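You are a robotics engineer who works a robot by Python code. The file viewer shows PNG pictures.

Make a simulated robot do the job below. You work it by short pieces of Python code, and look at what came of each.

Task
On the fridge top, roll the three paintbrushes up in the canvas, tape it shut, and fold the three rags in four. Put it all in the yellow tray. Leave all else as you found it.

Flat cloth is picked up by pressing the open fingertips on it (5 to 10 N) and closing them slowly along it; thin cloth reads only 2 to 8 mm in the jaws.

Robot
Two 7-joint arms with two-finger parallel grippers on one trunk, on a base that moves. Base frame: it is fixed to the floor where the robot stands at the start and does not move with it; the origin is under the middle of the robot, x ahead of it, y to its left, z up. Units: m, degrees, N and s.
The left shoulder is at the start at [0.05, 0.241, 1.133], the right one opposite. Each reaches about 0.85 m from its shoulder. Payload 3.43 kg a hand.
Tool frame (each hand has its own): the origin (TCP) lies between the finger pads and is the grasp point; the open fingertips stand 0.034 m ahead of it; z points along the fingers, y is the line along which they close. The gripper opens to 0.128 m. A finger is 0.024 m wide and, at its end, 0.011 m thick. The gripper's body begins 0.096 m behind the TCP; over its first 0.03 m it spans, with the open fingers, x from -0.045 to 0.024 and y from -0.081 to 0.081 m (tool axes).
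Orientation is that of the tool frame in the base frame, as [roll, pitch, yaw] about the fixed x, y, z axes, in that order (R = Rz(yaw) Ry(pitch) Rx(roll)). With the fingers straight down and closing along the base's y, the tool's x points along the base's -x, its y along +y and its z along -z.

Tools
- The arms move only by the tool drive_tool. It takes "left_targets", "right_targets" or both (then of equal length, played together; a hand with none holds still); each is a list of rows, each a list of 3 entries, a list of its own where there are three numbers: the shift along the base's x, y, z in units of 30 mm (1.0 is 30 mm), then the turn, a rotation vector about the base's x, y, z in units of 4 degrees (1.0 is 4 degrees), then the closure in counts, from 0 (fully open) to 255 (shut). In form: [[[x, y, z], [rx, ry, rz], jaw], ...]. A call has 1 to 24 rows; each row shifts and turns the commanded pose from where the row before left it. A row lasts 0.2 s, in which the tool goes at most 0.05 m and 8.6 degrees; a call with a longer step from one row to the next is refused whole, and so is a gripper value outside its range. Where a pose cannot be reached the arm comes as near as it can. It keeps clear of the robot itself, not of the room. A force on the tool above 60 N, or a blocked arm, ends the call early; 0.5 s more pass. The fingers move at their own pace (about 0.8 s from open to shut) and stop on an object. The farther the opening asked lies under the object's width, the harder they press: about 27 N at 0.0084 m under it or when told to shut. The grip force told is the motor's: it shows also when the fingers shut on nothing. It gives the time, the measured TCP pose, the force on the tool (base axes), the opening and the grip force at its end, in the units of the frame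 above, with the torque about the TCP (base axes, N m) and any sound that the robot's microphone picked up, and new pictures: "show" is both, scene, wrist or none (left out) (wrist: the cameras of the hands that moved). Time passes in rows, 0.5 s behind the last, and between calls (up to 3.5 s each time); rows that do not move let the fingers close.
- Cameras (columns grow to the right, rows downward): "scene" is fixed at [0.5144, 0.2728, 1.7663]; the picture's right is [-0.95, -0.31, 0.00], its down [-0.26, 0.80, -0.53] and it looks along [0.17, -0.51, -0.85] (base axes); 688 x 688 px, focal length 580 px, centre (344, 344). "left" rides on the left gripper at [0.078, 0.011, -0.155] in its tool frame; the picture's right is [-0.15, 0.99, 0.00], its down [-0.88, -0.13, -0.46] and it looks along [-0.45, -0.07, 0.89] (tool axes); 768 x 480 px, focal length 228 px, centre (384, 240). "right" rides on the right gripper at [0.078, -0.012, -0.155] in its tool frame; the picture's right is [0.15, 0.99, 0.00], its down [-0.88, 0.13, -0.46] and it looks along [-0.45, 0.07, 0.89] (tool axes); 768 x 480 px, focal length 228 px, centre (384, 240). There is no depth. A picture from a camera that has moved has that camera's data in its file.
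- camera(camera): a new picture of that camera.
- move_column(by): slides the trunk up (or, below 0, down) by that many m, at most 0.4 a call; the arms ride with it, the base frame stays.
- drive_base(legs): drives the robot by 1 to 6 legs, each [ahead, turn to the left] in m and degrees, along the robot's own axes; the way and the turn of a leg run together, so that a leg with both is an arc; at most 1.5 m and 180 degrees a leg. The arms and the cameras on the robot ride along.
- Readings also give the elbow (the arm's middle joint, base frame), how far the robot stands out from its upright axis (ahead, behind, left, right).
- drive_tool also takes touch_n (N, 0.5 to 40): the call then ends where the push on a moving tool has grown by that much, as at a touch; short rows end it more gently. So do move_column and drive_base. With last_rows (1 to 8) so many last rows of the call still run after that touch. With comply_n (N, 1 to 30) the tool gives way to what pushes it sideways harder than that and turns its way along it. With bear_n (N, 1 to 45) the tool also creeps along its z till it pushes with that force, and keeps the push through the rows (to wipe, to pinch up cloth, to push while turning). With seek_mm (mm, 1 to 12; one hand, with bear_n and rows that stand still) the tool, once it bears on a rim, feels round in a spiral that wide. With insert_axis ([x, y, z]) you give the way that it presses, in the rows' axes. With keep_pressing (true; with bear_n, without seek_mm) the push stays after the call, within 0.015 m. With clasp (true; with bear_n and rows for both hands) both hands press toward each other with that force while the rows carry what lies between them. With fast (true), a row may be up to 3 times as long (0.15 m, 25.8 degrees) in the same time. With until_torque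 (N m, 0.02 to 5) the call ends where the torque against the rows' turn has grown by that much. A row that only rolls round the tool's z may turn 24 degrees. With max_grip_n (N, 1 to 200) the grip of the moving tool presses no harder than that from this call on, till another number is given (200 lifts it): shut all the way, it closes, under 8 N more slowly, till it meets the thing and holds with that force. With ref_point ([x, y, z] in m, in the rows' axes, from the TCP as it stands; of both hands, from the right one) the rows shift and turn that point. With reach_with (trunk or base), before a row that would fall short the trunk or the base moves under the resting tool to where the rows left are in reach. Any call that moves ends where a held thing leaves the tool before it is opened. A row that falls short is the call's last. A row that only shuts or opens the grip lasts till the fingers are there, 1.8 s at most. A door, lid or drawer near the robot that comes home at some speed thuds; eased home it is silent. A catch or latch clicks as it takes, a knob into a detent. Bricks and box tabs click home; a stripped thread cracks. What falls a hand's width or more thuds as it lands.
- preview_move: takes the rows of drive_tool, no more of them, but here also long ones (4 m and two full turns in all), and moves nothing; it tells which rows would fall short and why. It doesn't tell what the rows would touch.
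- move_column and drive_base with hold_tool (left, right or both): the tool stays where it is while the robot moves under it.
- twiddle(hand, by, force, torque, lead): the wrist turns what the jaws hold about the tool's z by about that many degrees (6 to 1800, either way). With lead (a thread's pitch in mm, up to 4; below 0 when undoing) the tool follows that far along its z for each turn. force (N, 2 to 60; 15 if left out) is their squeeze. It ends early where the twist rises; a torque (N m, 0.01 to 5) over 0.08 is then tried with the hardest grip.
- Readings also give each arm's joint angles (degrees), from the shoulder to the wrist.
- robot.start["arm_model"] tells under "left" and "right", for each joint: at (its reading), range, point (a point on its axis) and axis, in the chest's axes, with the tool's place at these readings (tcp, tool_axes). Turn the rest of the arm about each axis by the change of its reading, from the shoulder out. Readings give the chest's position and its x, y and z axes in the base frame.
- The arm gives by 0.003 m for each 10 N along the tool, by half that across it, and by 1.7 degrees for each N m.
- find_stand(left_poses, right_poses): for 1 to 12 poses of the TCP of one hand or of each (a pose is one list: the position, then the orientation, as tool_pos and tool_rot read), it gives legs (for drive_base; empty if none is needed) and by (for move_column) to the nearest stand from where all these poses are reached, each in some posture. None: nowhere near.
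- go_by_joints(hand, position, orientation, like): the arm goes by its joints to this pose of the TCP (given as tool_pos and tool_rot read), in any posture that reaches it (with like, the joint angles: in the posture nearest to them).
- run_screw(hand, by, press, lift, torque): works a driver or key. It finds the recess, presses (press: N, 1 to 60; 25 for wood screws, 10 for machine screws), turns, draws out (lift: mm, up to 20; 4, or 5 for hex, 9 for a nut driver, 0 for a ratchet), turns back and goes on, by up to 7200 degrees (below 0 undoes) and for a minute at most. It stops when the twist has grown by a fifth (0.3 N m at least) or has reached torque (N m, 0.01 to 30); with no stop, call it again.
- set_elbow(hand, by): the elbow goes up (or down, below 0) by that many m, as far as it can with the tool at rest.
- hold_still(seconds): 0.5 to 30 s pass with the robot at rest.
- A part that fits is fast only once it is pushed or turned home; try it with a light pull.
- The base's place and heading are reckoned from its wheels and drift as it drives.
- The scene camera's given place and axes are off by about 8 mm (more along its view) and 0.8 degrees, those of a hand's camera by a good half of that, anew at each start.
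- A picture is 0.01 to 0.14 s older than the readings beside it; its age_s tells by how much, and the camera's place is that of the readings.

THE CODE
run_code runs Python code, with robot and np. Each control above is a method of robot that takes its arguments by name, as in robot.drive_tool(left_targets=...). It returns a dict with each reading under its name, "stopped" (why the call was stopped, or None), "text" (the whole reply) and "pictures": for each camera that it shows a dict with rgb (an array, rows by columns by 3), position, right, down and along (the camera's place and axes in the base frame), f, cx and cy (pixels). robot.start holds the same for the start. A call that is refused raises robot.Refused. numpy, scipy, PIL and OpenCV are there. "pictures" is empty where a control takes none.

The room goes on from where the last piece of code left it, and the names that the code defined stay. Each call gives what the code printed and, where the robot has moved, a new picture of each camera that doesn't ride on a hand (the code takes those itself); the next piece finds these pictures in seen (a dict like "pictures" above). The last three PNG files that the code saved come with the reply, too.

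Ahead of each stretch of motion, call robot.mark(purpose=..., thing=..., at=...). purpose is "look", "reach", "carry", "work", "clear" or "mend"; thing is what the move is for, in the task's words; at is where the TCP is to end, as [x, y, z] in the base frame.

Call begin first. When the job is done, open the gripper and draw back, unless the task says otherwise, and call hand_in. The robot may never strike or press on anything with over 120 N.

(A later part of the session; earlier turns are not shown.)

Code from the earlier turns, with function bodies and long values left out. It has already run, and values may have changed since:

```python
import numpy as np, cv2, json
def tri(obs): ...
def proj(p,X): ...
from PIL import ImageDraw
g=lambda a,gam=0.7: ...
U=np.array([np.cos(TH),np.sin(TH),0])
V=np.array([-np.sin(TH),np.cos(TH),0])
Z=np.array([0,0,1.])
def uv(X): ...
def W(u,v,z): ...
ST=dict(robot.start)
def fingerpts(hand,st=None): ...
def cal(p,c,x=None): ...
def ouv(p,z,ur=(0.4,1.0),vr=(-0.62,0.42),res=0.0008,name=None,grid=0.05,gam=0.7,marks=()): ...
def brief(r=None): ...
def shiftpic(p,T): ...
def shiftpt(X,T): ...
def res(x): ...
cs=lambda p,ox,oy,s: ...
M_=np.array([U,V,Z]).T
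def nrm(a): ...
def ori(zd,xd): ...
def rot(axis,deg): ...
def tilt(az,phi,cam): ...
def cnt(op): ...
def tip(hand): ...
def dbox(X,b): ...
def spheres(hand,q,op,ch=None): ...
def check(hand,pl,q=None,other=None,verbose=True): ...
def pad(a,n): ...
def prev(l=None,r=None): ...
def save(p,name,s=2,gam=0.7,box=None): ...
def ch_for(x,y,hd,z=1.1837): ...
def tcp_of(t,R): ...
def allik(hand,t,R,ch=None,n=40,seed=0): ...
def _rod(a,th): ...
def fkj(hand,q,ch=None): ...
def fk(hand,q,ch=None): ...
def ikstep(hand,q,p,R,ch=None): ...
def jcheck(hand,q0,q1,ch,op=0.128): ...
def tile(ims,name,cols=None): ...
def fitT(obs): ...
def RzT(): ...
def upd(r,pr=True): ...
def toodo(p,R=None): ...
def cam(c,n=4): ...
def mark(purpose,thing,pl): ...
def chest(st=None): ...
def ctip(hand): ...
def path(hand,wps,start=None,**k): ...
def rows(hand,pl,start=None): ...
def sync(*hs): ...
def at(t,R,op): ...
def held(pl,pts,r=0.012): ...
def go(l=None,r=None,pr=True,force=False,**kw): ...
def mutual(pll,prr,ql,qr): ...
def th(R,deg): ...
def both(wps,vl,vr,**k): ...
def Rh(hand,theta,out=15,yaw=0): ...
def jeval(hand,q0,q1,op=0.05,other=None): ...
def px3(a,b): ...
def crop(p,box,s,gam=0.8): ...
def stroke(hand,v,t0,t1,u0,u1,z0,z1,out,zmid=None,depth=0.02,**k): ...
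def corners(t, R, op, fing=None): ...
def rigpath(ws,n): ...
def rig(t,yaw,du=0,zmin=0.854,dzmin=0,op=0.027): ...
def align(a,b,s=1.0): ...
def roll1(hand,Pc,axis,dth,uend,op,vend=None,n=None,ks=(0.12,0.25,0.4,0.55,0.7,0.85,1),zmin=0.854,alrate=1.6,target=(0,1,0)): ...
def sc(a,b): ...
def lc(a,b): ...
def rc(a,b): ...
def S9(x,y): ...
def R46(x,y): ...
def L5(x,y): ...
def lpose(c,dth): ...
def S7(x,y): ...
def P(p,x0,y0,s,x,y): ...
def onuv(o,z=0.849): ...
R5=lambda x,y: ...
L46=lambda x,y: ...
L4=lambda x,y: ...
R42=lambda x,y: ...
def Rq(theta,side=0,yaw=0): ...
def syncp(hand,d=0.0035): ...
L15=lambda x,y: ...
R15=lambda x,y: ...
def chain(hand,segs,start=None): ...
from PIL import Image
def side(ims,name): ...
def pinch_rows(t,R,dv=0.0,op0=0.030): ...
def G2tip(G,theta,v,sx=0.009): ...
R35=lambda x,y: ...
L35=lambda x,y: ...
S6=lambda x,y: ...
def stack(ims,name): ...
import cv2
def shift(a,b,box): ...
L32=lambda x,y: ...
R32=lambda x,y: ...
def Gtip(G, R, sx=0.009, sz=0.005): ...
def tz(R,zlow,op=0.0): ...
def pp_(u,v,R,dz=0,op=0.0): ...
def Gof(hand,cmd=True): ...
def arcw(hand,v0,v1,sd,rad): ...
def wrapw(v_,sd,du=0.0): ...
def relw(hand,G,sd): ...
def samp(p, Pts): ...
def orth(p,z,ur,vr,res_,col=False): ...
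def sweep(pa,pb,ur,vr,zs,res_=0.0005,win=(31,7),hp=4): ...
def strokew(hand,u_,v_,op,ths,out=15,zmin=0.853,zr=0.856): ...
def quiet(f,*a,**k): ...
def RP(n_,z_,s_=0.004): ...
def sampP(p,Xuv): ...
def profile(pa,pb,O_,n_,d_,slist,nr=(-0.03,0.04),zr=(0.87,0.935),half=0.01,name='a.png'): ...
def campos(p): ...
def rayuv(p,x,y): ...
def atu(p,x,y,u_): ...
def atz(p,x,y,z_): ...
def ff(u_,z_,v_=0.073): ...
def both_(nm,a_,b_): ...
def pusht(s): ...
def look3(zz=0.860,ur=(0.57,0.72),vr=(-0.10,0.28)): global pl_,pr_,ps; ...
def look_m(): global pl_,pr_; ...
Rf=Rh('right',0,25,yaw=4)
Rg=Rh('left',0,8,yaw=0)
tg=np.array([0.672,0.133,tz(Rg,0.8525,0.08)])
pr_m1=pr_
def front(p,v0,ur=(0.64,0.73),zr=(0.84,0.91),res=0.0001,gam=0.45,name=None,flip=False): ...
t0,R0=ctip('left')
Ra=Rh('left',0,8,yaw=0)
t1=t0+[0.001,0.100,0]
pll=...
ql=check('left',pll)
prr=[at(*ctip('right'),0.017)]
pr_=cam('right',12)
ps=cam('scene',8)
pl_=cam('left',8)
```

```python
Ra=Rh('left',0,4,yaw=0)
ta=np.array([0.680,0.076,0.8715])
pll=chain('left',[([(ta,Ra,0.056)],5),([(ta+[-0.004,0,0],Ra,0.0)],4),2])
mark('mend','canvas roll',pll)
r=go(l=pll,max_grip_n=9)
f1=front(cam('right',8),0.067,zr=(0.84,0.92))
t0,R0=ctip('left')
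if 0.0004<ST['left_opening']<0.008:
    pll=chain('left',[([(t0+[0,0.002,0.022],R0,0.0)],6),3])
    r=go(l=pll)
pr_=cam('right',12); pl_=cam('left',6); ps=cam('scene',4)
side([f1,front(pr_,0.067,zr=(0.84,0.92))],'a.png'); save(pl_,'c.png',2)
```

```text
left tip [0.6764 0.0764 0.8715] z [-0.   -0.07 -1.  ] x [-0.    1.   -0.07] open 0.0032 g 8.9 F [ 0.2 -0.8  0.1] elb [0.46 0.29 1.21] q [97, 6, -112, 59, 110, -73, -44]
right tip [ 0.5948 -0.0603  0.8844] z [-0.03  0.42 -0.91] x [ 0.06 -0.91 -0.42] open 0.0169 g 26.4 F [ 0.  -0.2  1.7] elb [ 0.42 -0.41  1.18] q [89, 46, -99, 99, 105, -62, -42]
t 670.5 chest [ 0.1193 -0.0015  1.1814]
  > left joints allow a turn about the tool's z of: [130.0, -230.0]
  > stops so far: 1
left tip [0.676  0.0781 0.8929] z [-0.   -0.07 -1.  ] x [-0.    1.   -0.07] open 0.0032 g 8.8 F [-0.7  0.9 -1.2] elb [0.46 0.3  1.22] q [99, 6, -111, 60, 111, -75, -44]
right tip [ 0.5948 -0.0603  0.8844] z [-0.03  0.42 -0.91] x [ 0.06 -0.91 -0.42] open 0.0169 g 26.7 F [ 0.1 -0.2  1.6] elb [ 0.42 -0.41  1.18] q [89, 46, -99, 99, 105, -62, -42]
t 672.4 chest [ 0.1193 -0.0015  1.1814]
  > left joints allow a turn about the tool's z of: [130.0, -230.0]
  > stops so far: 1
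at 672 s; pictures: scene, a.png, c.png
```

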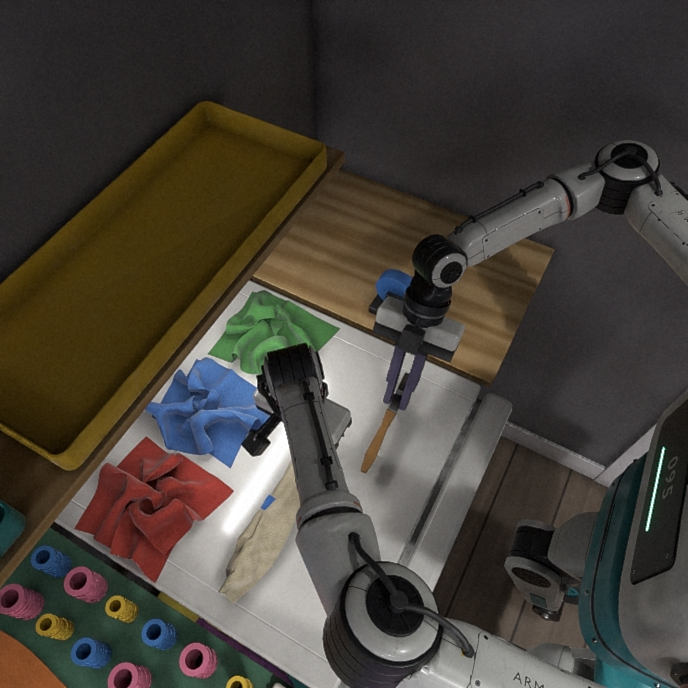

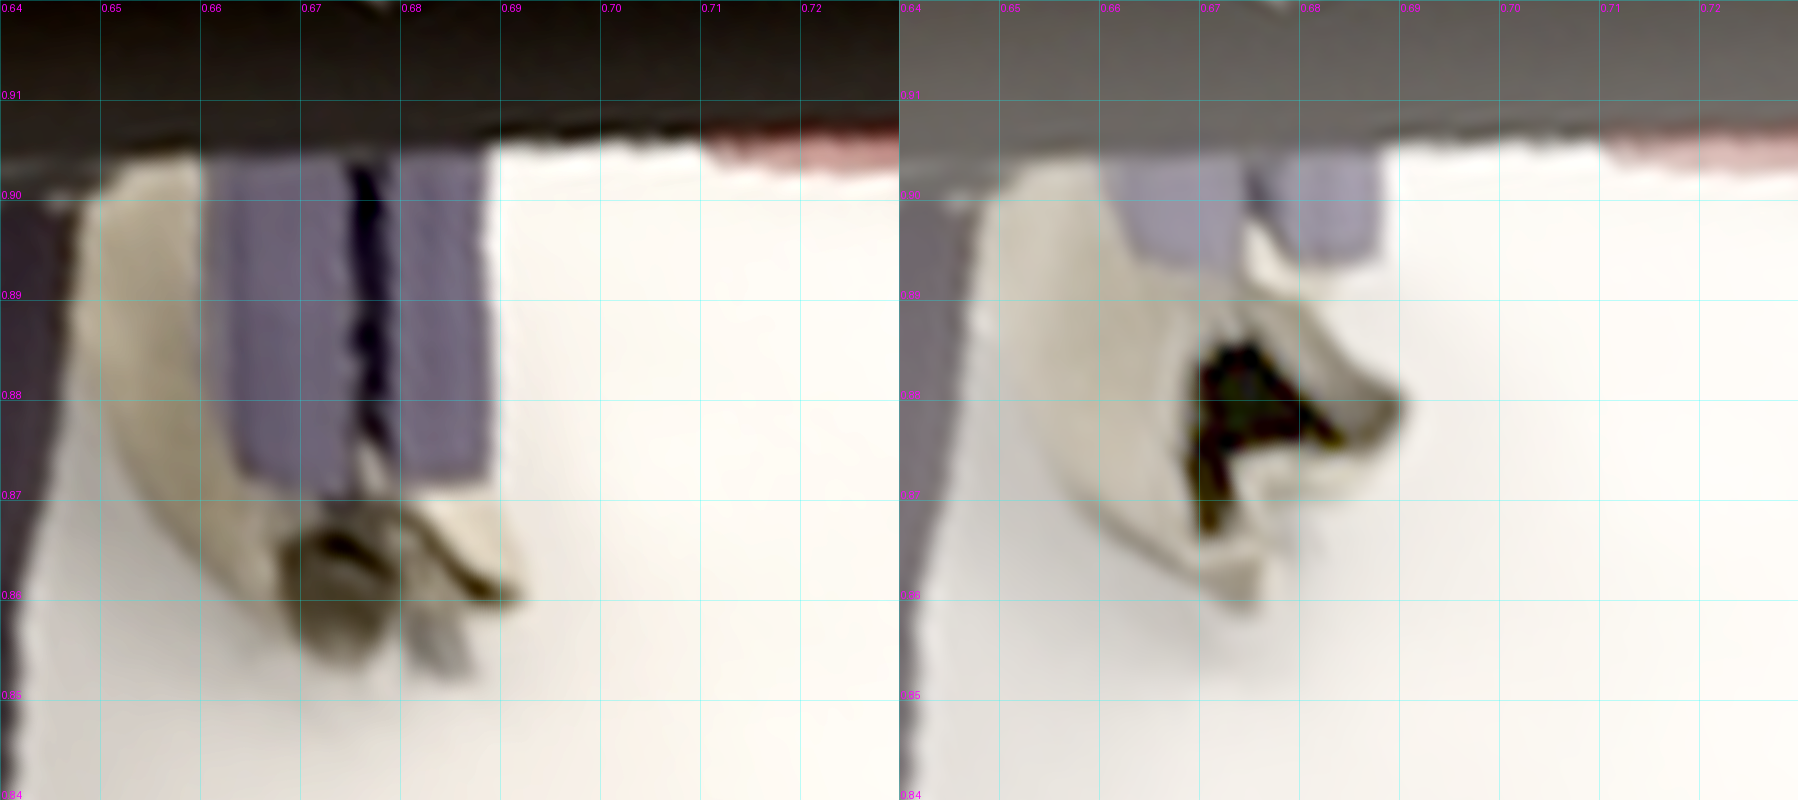

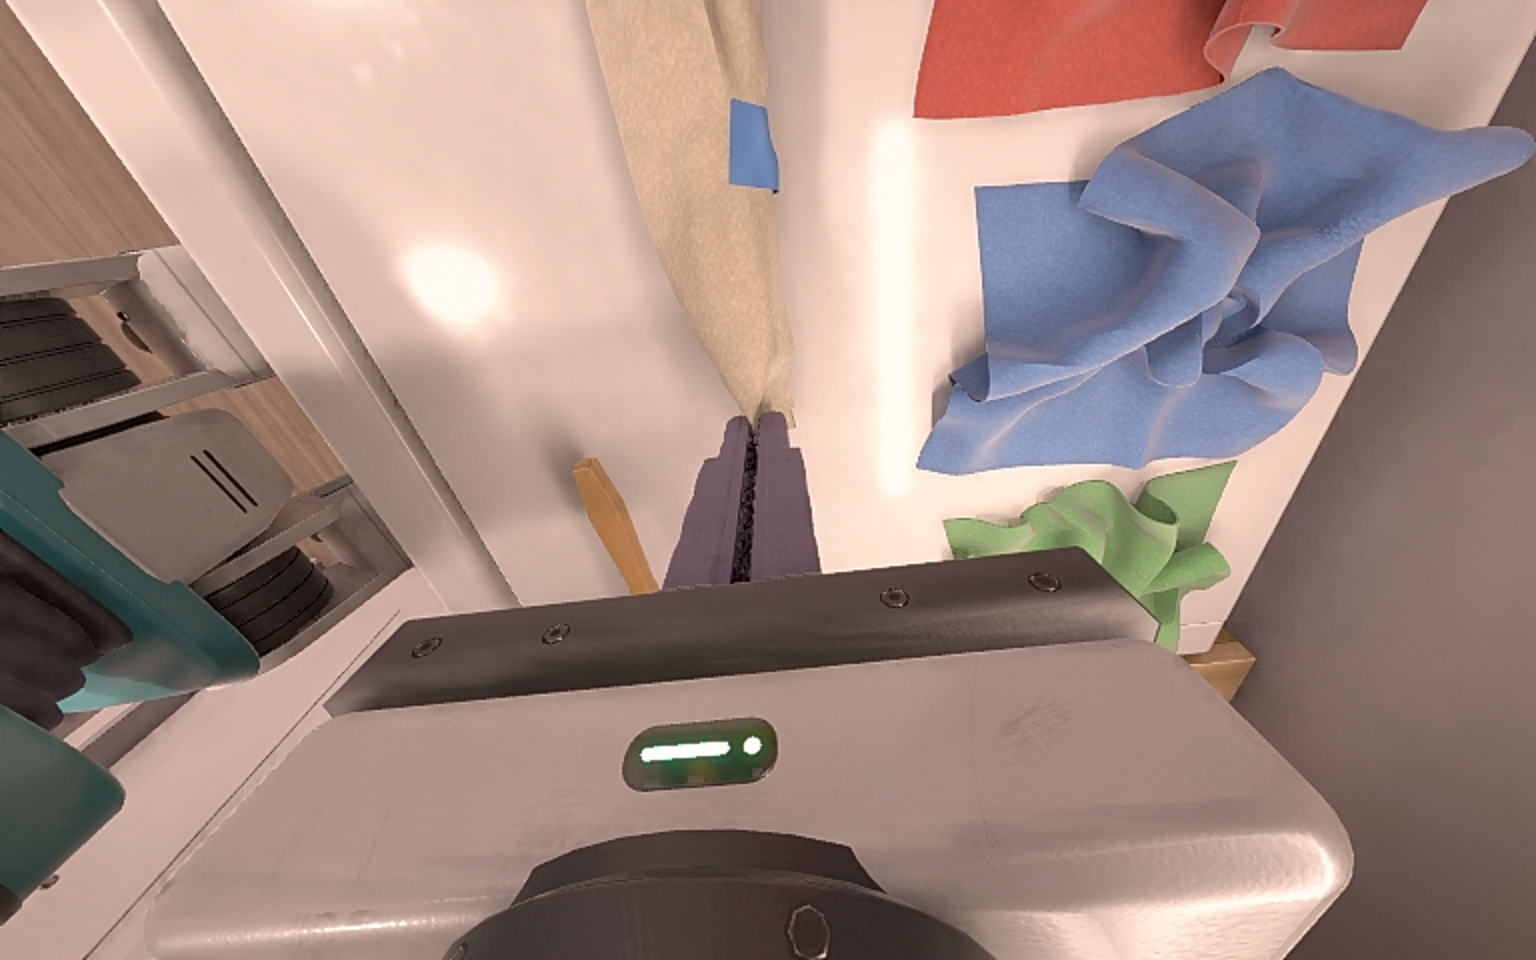

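```python
t0,R0=ctip('left')
# brush tip offset from the right fingertip, from the two cameras
print(proj(pl_,W(0.586,0.075,0.882)),proj(pr_,W(0.586,0.075,0.882)))
side([crop(pl_,(270,215,330,275),10),crop(pr_,(340,245,400,305),10),front(pr_,0.067,ur=(0.65,0.71),zr=(0.85,0.91),gam=0.25)],'b.png')
pll=chain('left',[([(t0+[0,0.002,0.011],R0,0.0)],6),2])
t0r,R0r=ctip('right')
prr=chain('right',[([(np.array([0.63,-0.083,0.888]),R0r,0.0)],6),2])
qr=check('right',prr)
mark('mend','paintbrush',prr)
pl_b,pr_b=pl_,pr_
r=go(l=pll,r=prr)
pr_=cam('right',12); pl_=cam('left',6); ps=cam('scene',4)
side([front(pr_,0.069,zr=(0.84,0.92)),front(pr_,0.069,zr=(0.84,0.92),gam=0.22)],'a.png'); side([crop(pl_,(290,180,430,300),7),crop(pr_,(310,200,430,320),7)],'c.png')
```

```text
[290.92113339 228.46718835] [367.88369611 284.33423783]
right 8 rows err 0.0002 q_end [89, 45, -97, 90, 108, -65, -51] elb [ 0.43 -0.41  1.17] wrist [ 0.64 -0.2   1.13]
   near: {}
left tip [0.6761 0.0803 0.904 ] z [-0.   -0.07 -1.  ] x [-0.    1.   -0.07] open 0.0032 g 8.7 F [-0.   0.1 -0.8] elb [0.46 0.3  1.23] q [100, 7, -110, 60, 111, -76, -44]
right tip [ 0.6303 -0.0825  0.8873] z [-0.03  0.42 -0.91] x [ 0.06 -0.91 -0.42] open 0.0169 g 26.5 F [-1.9 -1.4  1.6] elb [ 0.43 -0.41  1.17] q [88, 44, -96, 90, 108, -66, -50]
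t 674.1 chest [ 0.1193 -0.0015  1.1814]
  > left joints allow a turn about the tool's z of: [130.0, -230.0]
  > right joints allow a turn about the tool's z of: [240.0, -120.0]
  > stops so far: 1
at 674 s; pictures: scene, b.png, a.png, c.png
```

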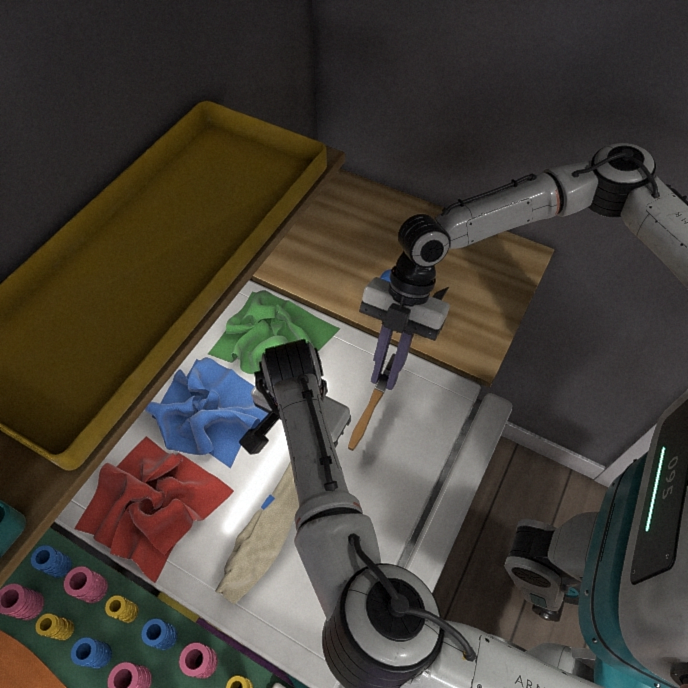

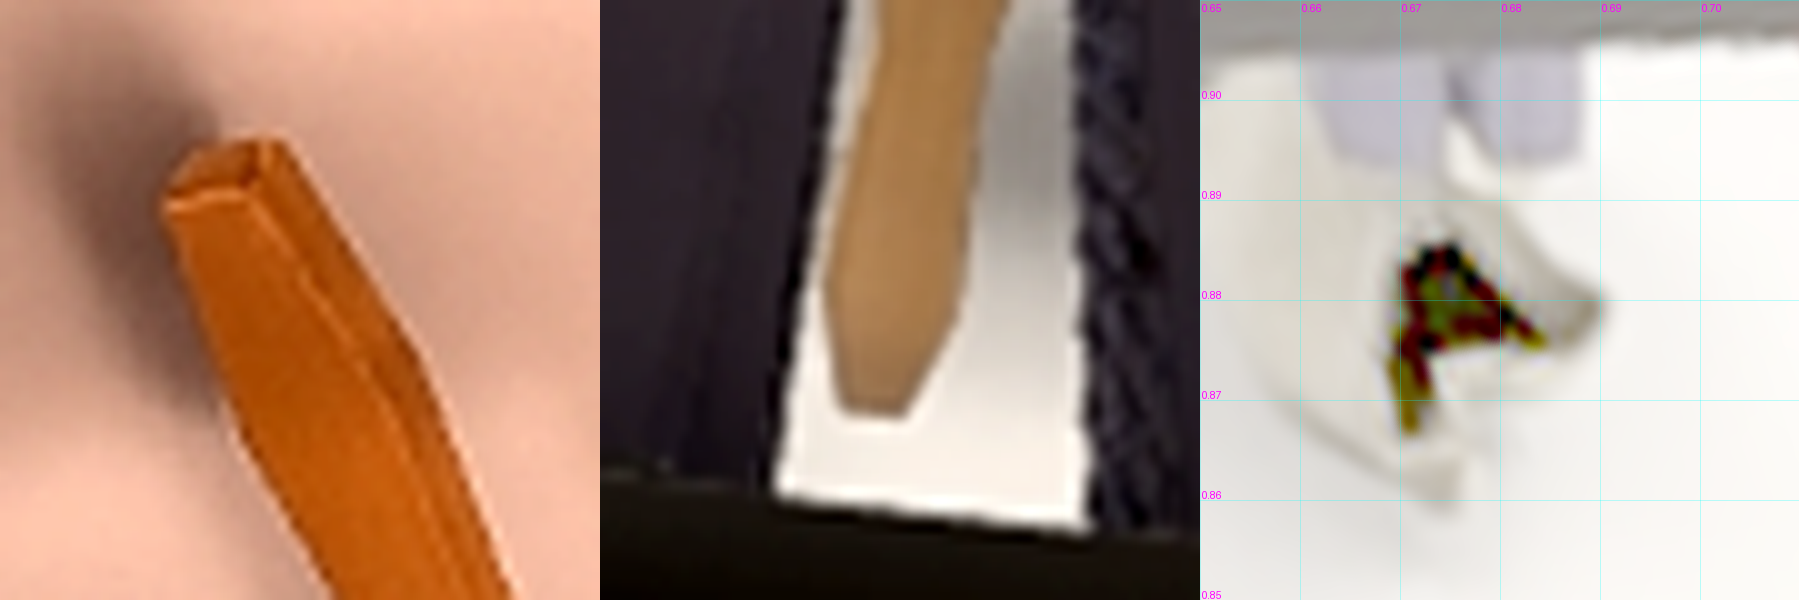

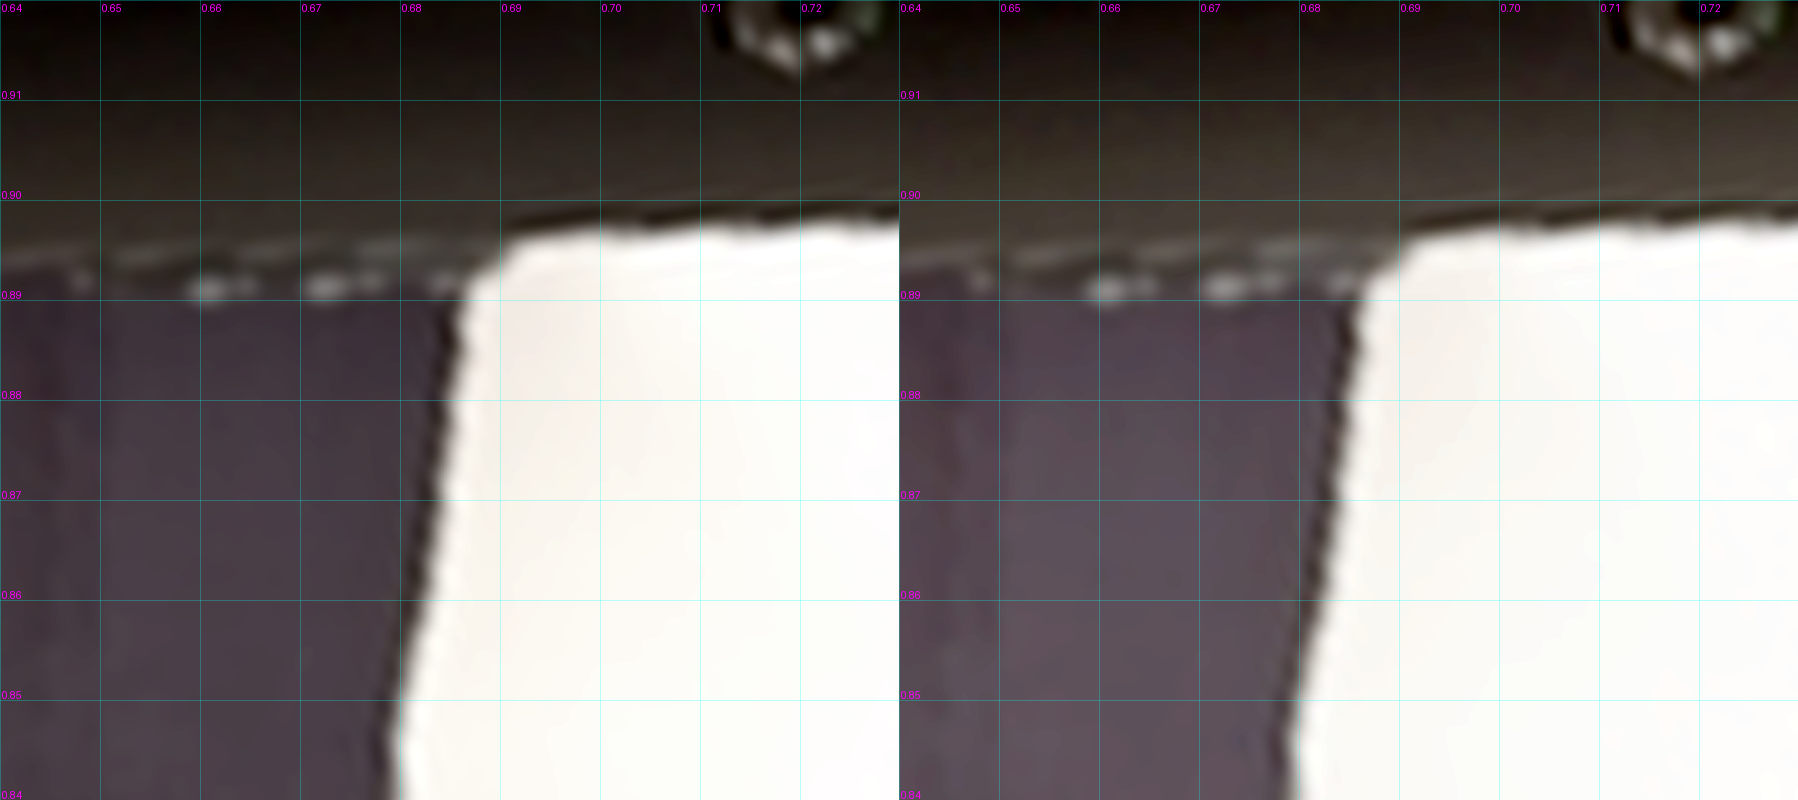

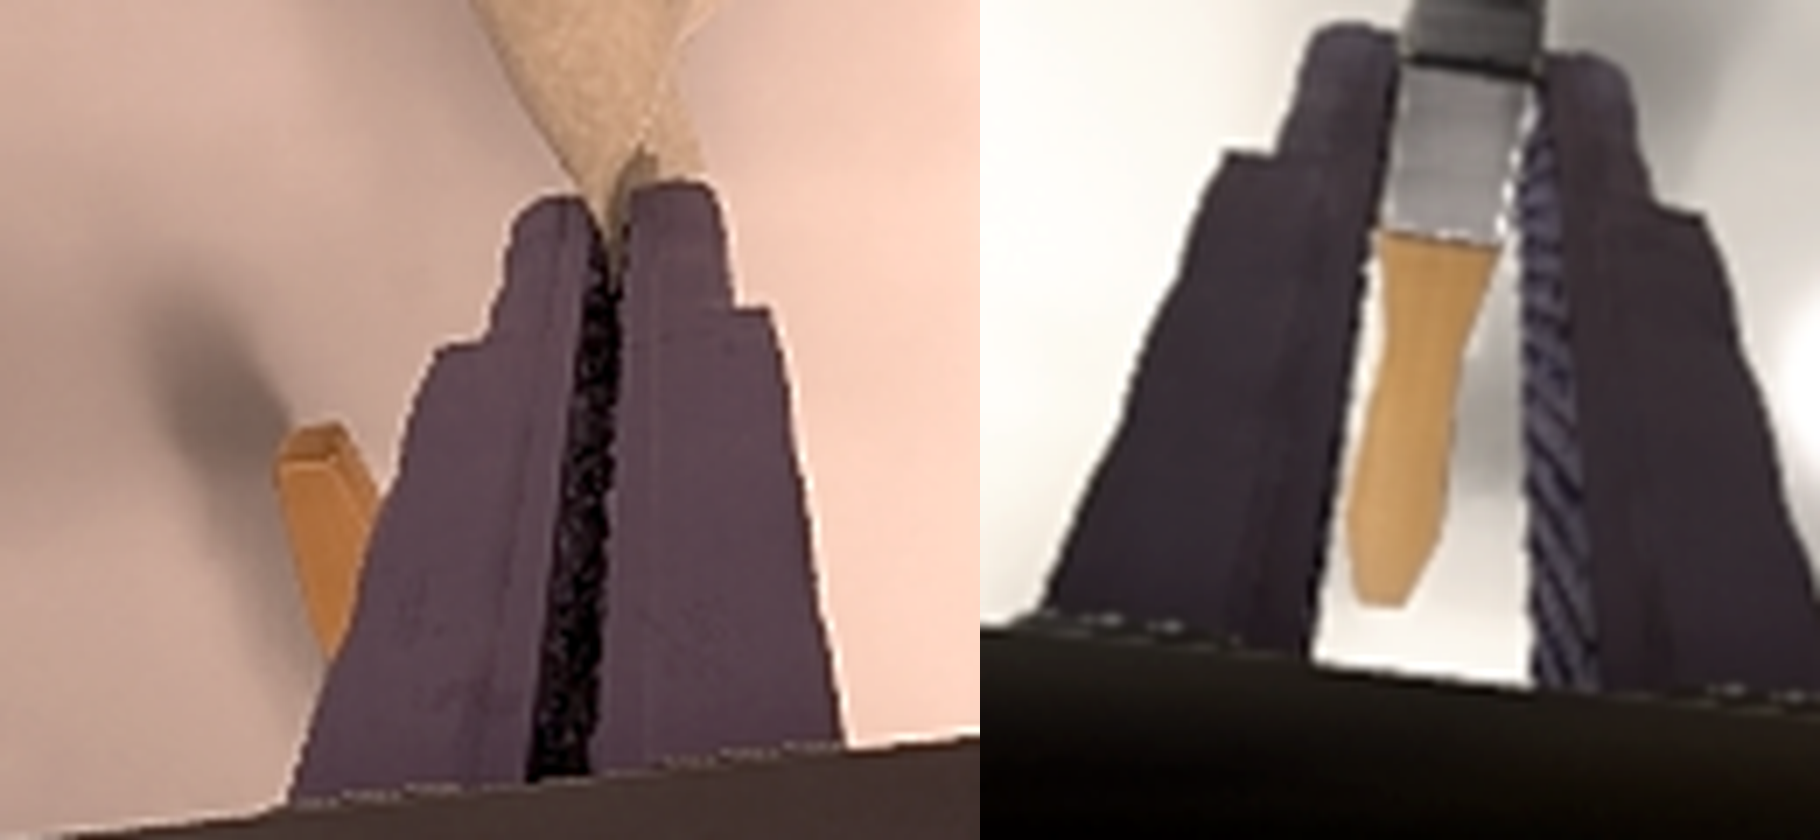

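```python
x,e=tri([P(pl_b,270,215,10,206,205),P(pr_b,340,245,10,272,416)]); hb=uv(x); print(hb,e)
boff=hb-np.array([0.5948,-0.0603,0.8844]); print('top edge of handle end from tip',boff)
t0r,R0r=ctip('right')
tgt=np.array([0.689,0.054,0.897])-boff; print(tgt)
prr=chain('right',[([(tgt,R0r,0.0)],7),2])
qr=check('right',prr)
mark('mend','paintbrush',prr)
r=go(r=prr)
def look_i(v0=0.069):
    global pr_,pl_
    pr_=cam('right',12); pl_=cam('left',6)
    side([front(pr_,v0,ur=(0.645,0.715),zr=(0.845,0.915),gam=0.6),front(pr_,v0,ur=(0.645,0.715),zr=(0.845,0.915),gam=0.3)],'a.png'); side([crop(pl_,(310,130,440,300),6),crop(pr_,(330,200,430,320),7)],'c.png')
look_i()
```

```text
[0.5867 0.0708 0.8874] [0.0011, 0.0011]
top edge of handle end from tip [-0.0081  0.1311  0.003 ]
[ 0.6971 -0.0771  0.894 ]
right 9 rows err 0.0001 q_end [88, 34, -94, 69, 112, -71, -61] elb [ 0.46 -0.36  1.17] wrist [ 0.7  -0.19  1.14]
   near: {'shelf': (0.036, 'wrist', 6)}
left tip [0.6761 0.0803 0.9039] z [-0.   -0.07 -1.  ] x [-0.    1.   -0.07] open 0.0032 g 8.8 F [ 0.3  0.6 -0.2] elb [0.46 0.3  1.23] q [100, 7, -110, 60, 111, -76, -44]
right tip [ 0.6967 -0.0767  0.893 ] z [-0.03  0.42 -0.91] x [ 0.06 -0.9  -0.42] open 0.0169 g 27.3 F [-1.4 -1.6  1.4] elb [ 0.46 -0.36  1.17] q [88, 34, -95, 69, 112, -70, -61]
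t 676.0 chest [ 0.1193 -0.0015  1.1803]
  > right joints allow a turn about the tool's z of: [250.0, -110.0]
  > stops so far: 1
at 676 s; pictures: scene, a.png, c.png
```

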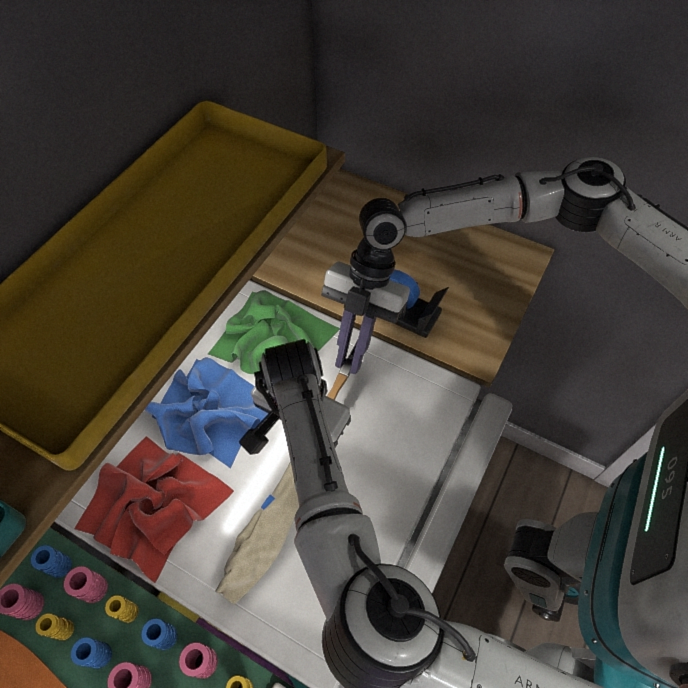

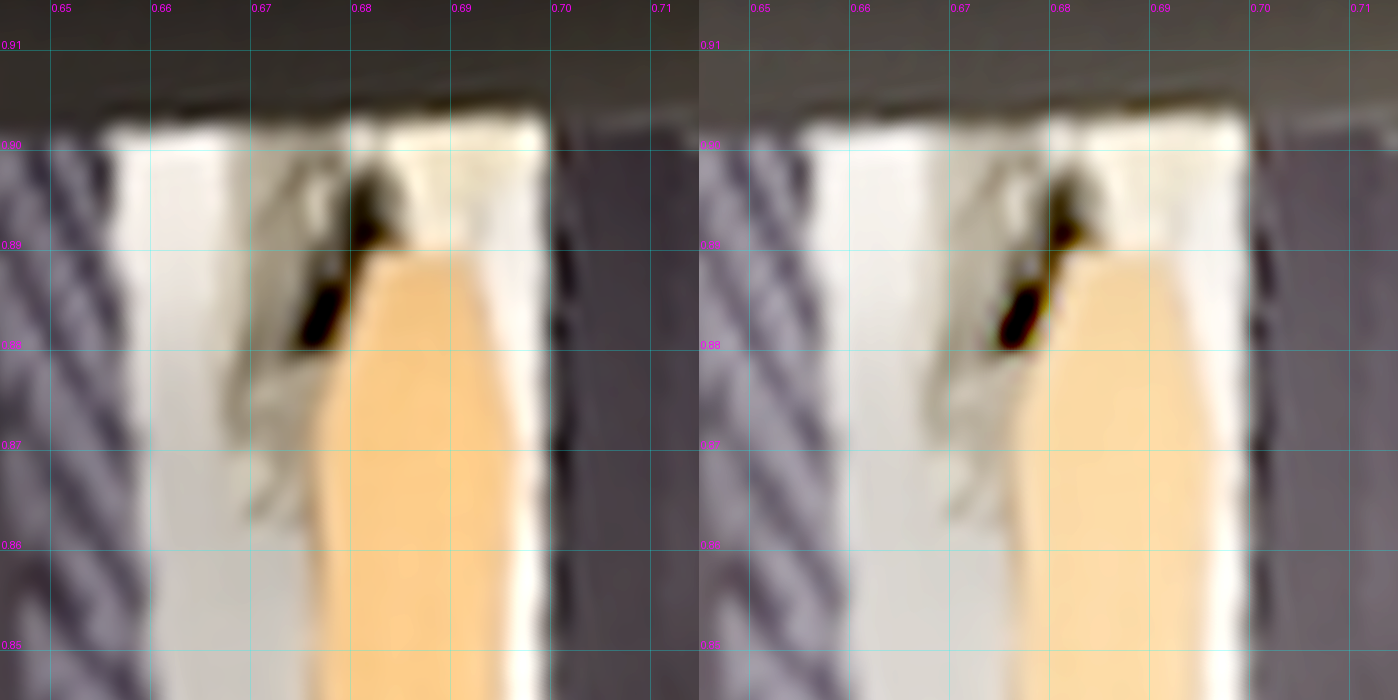

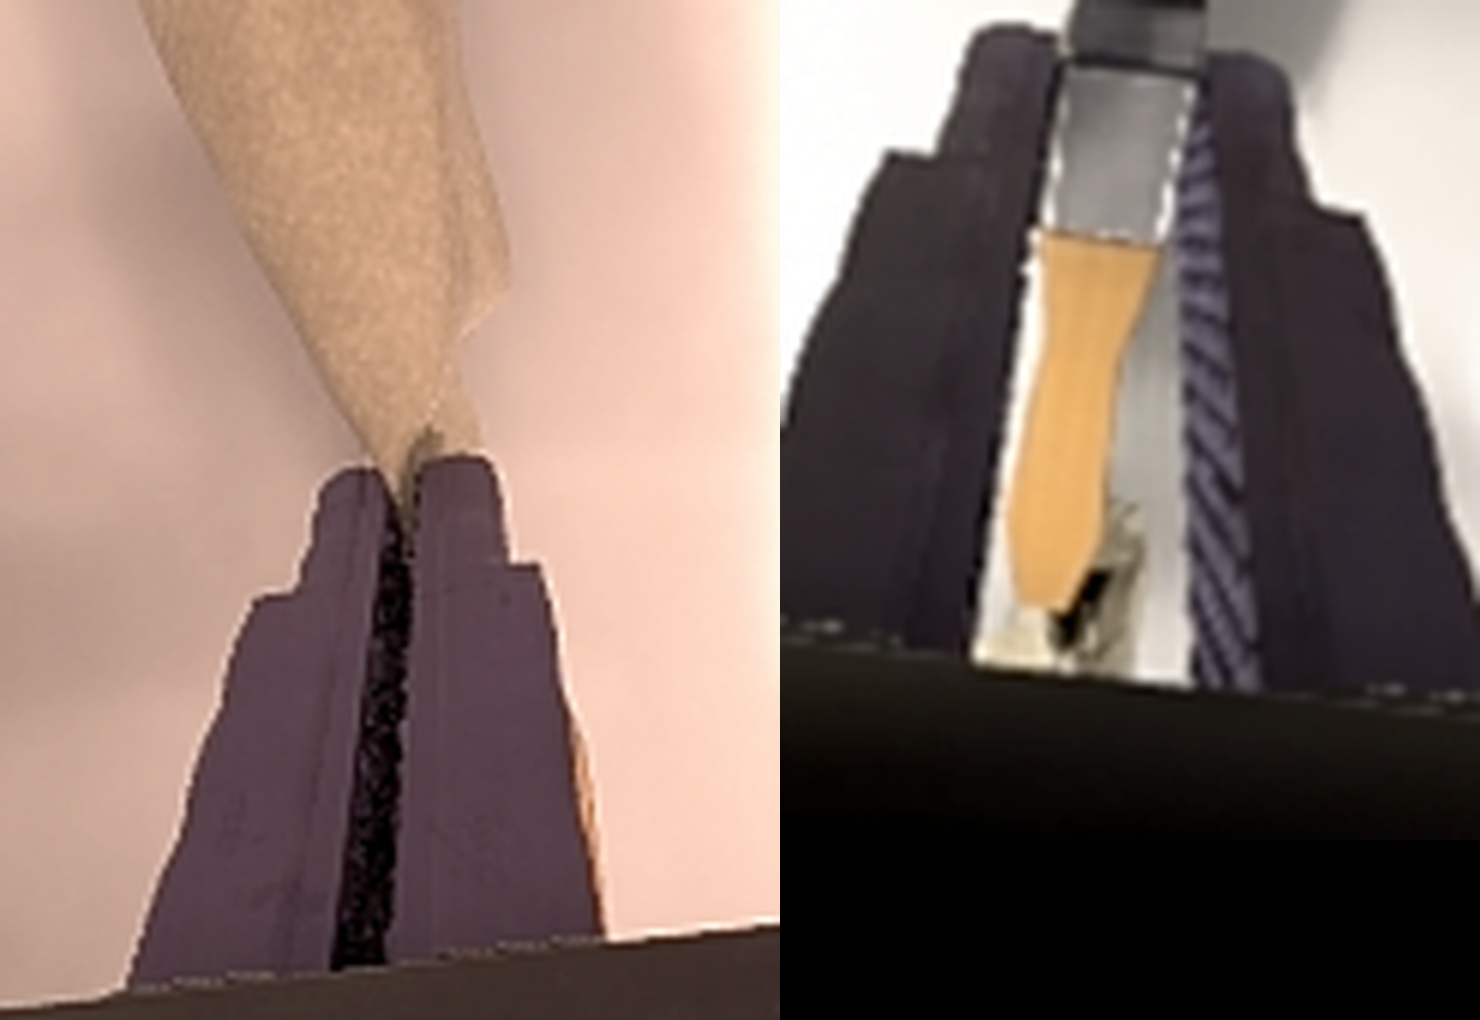

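```python
b_tool=Rf.T@(M_@(boff+[0,0,-0.004]))   # centre of handle end in tool axes, from the fingertip
def hb2tip(X,R): return np.array(X)-M_.T@(R@b_tool)
Ri=Rh('right',0,24,yaw=1)
prr=chain('right',[([(hb2tip([0.6785,0.056,0.890],Ri),Ri,0.0)],5),([(hb2tip([0.6785,0.069,0.888],Ri),Ri,0.0),(hb2tip([0.6785,0.084,0.884],Ri),Ri,0.0)],8),2])
qr=check('right',prr)
mark('mend','paintbrush',prr)
r=go(r=prr,touch_n=6)
look_i()
```

```text
right 15 rows err 0.0001 q_end [89, 33, -97, 76, 109, -66, -50] elb [ 0.46 -0.36  1.17] wrist [ 0.68 -0.16  1.13]
   near: {'shelf': (0.039, 'wrist', 0)}
left tip [0.6761 0.0803 0.9039] z [-0.   -0.07 -1.  ] x [-0.    1.   -0.07] open 0.0032 g 8.6 F [-0.2  0.2  0.1] elb [0.46 0.3  1.23] q [99, 7, -110, 60, 111, -76, -44]
right tip [ 0.6799 -0.0473  0.8864] z [-0.01  0.41 -0.91] x [ 0.02 -0.91 -0.41] open 0.0169 g 26.3 F [ 0.4 -1.2  2.2] elb [ 0.46 -0.36  1.17] q [88, 34, -97, 76, 109, -66, -51]
t 679.2 chest [ 0.1193 -0.0015  1.1839]
  > right joints allow a turn about the tool's z of: [240.0, -120.0]
  > stops so far: 1
at 680 s; pictures: scene, a.png, c.png
```

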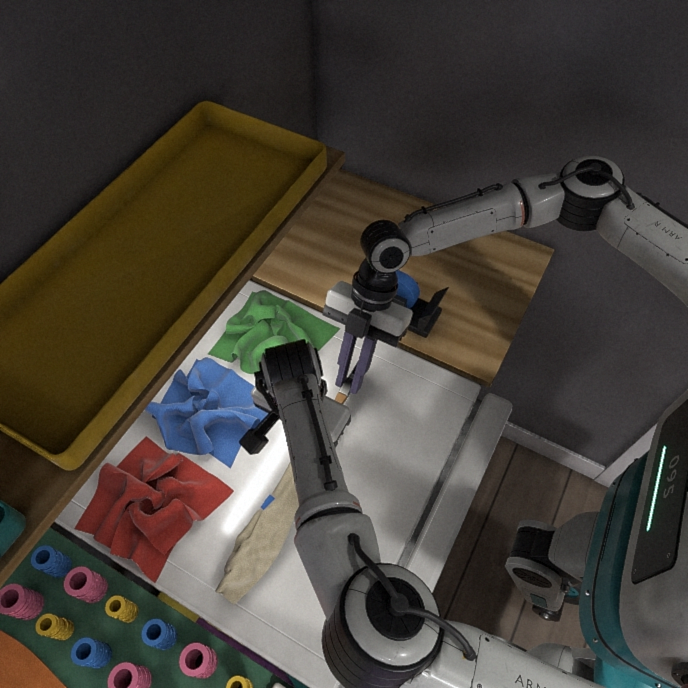

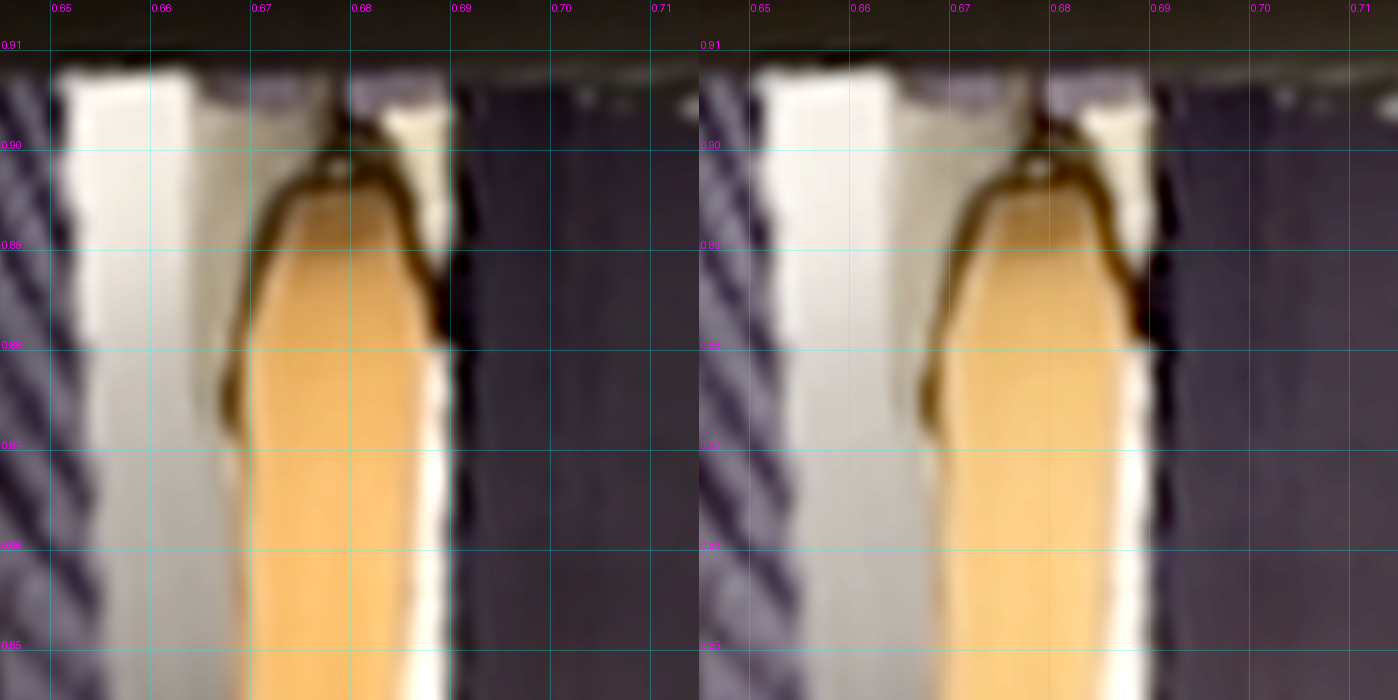

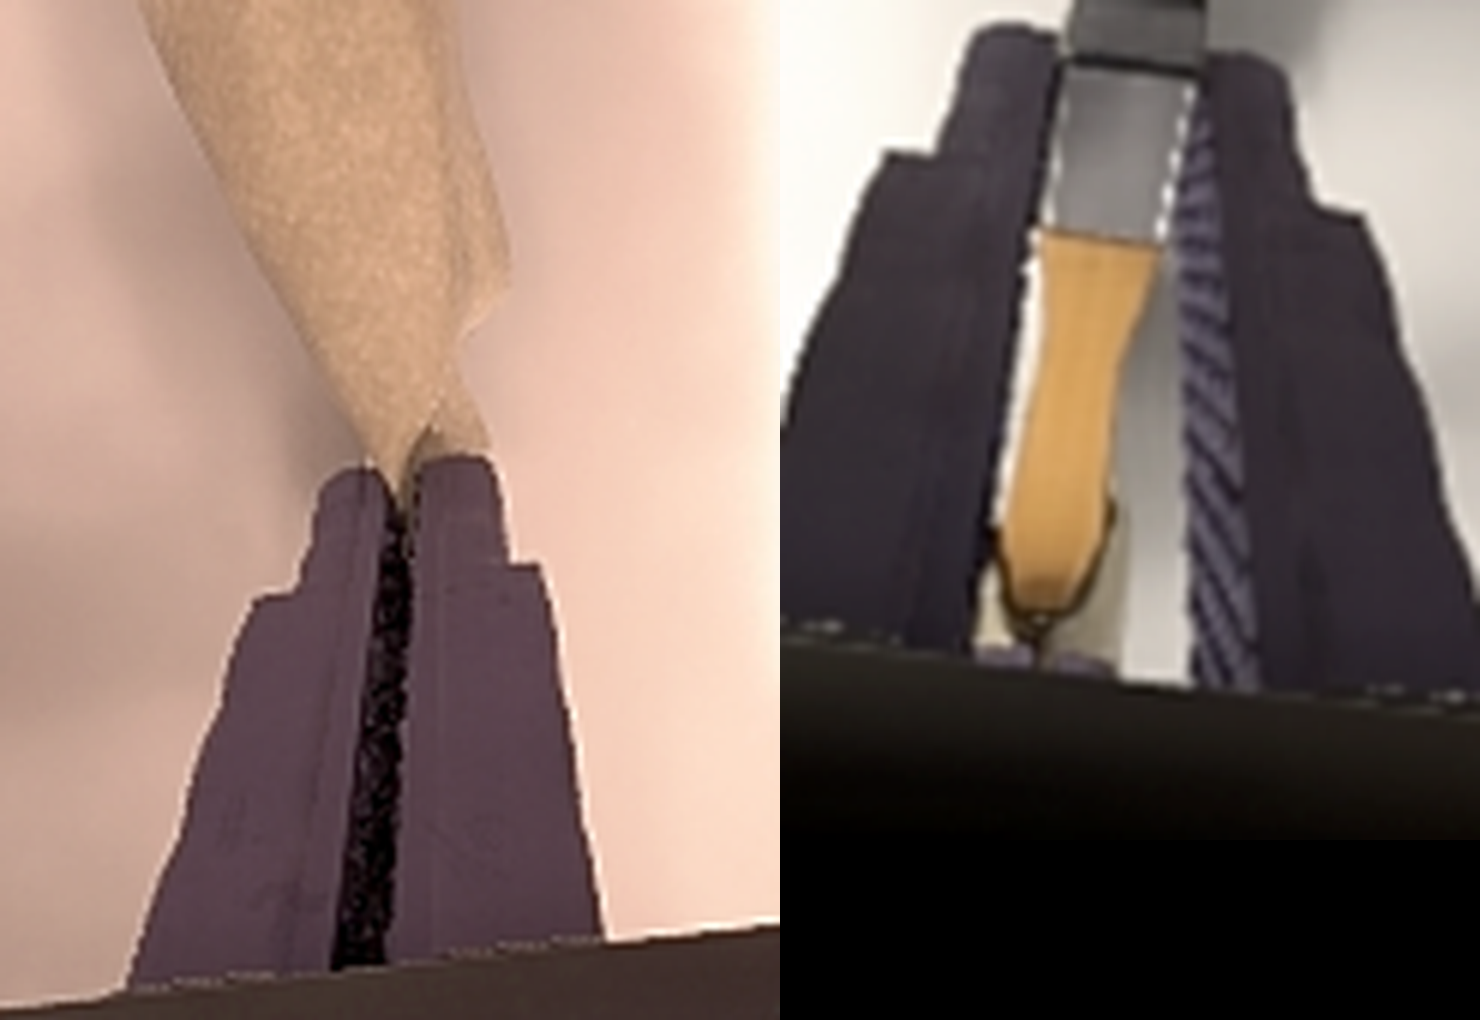

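```python
Ri=Rh('right',0,21.5,yaw=1)
prr=chain('right',[([(hb2tip([0.679,0.105,0.8820],Ri),Ri,0.0),(hb2tip([0.679,0.138,0.8790],Ri),Ri,0.0)],12),2])
qr=check('right',prr); pll=[at(*ctip('left'),0.0)]; mutual(pll,prr,check('left',pll,verbose=False),qr)
mark('mend','paintbrush',prr)
pl_i0=pl_
r=go(r=prr,touch_n=6)
look_i()
ps=cam('scene',5)
stack([ouv(x,0.88,ur=(0.62,0.72),vr=(0.06,0.35),res=0.00025,grid=0.02) for x in (pl_i0,pl_,ps)],'b.png')
```

```text
right 14 rows err 0.0001 q_end [90, 24, -98, 72, 107, -66, -44] elb [ 0.48 -0.31  1.18] wrist [ 0.68 -0.09  1.14]
   near: {}
   mutual (0.047, 'body', 'body', 13)
left tip [0.6761 0.0803 0.9039] z [-0.   -0.07 -1.  ] x [-0.    1.   -0.07] open 0.0032 g 8.7 F [-0.1  0.4  0.2] elb [0.46 0.3  1.23] q [99, 7, -110, 60, 111, -76, -44]
right tip [0.6801 0.0069 0.8882] z [-0.01  0.37 -0.93] x [ 0.02 -0.93 -0.37] open 0.0169 g 27.2 F [ 0.7 -1.   1.6] elb [ 0.48 -0.31  1.18] q [89, 24, -97, 72, 106, -67, -44]
t 682.6 chest [ 0.1193 -0.0015  1.1839]
  > right joints allow a turn about the tool's z of: [240.0, -130.0]
  > stops so far: 1
at 683 s; pictures: scene, a.png, c.png, b.png
```

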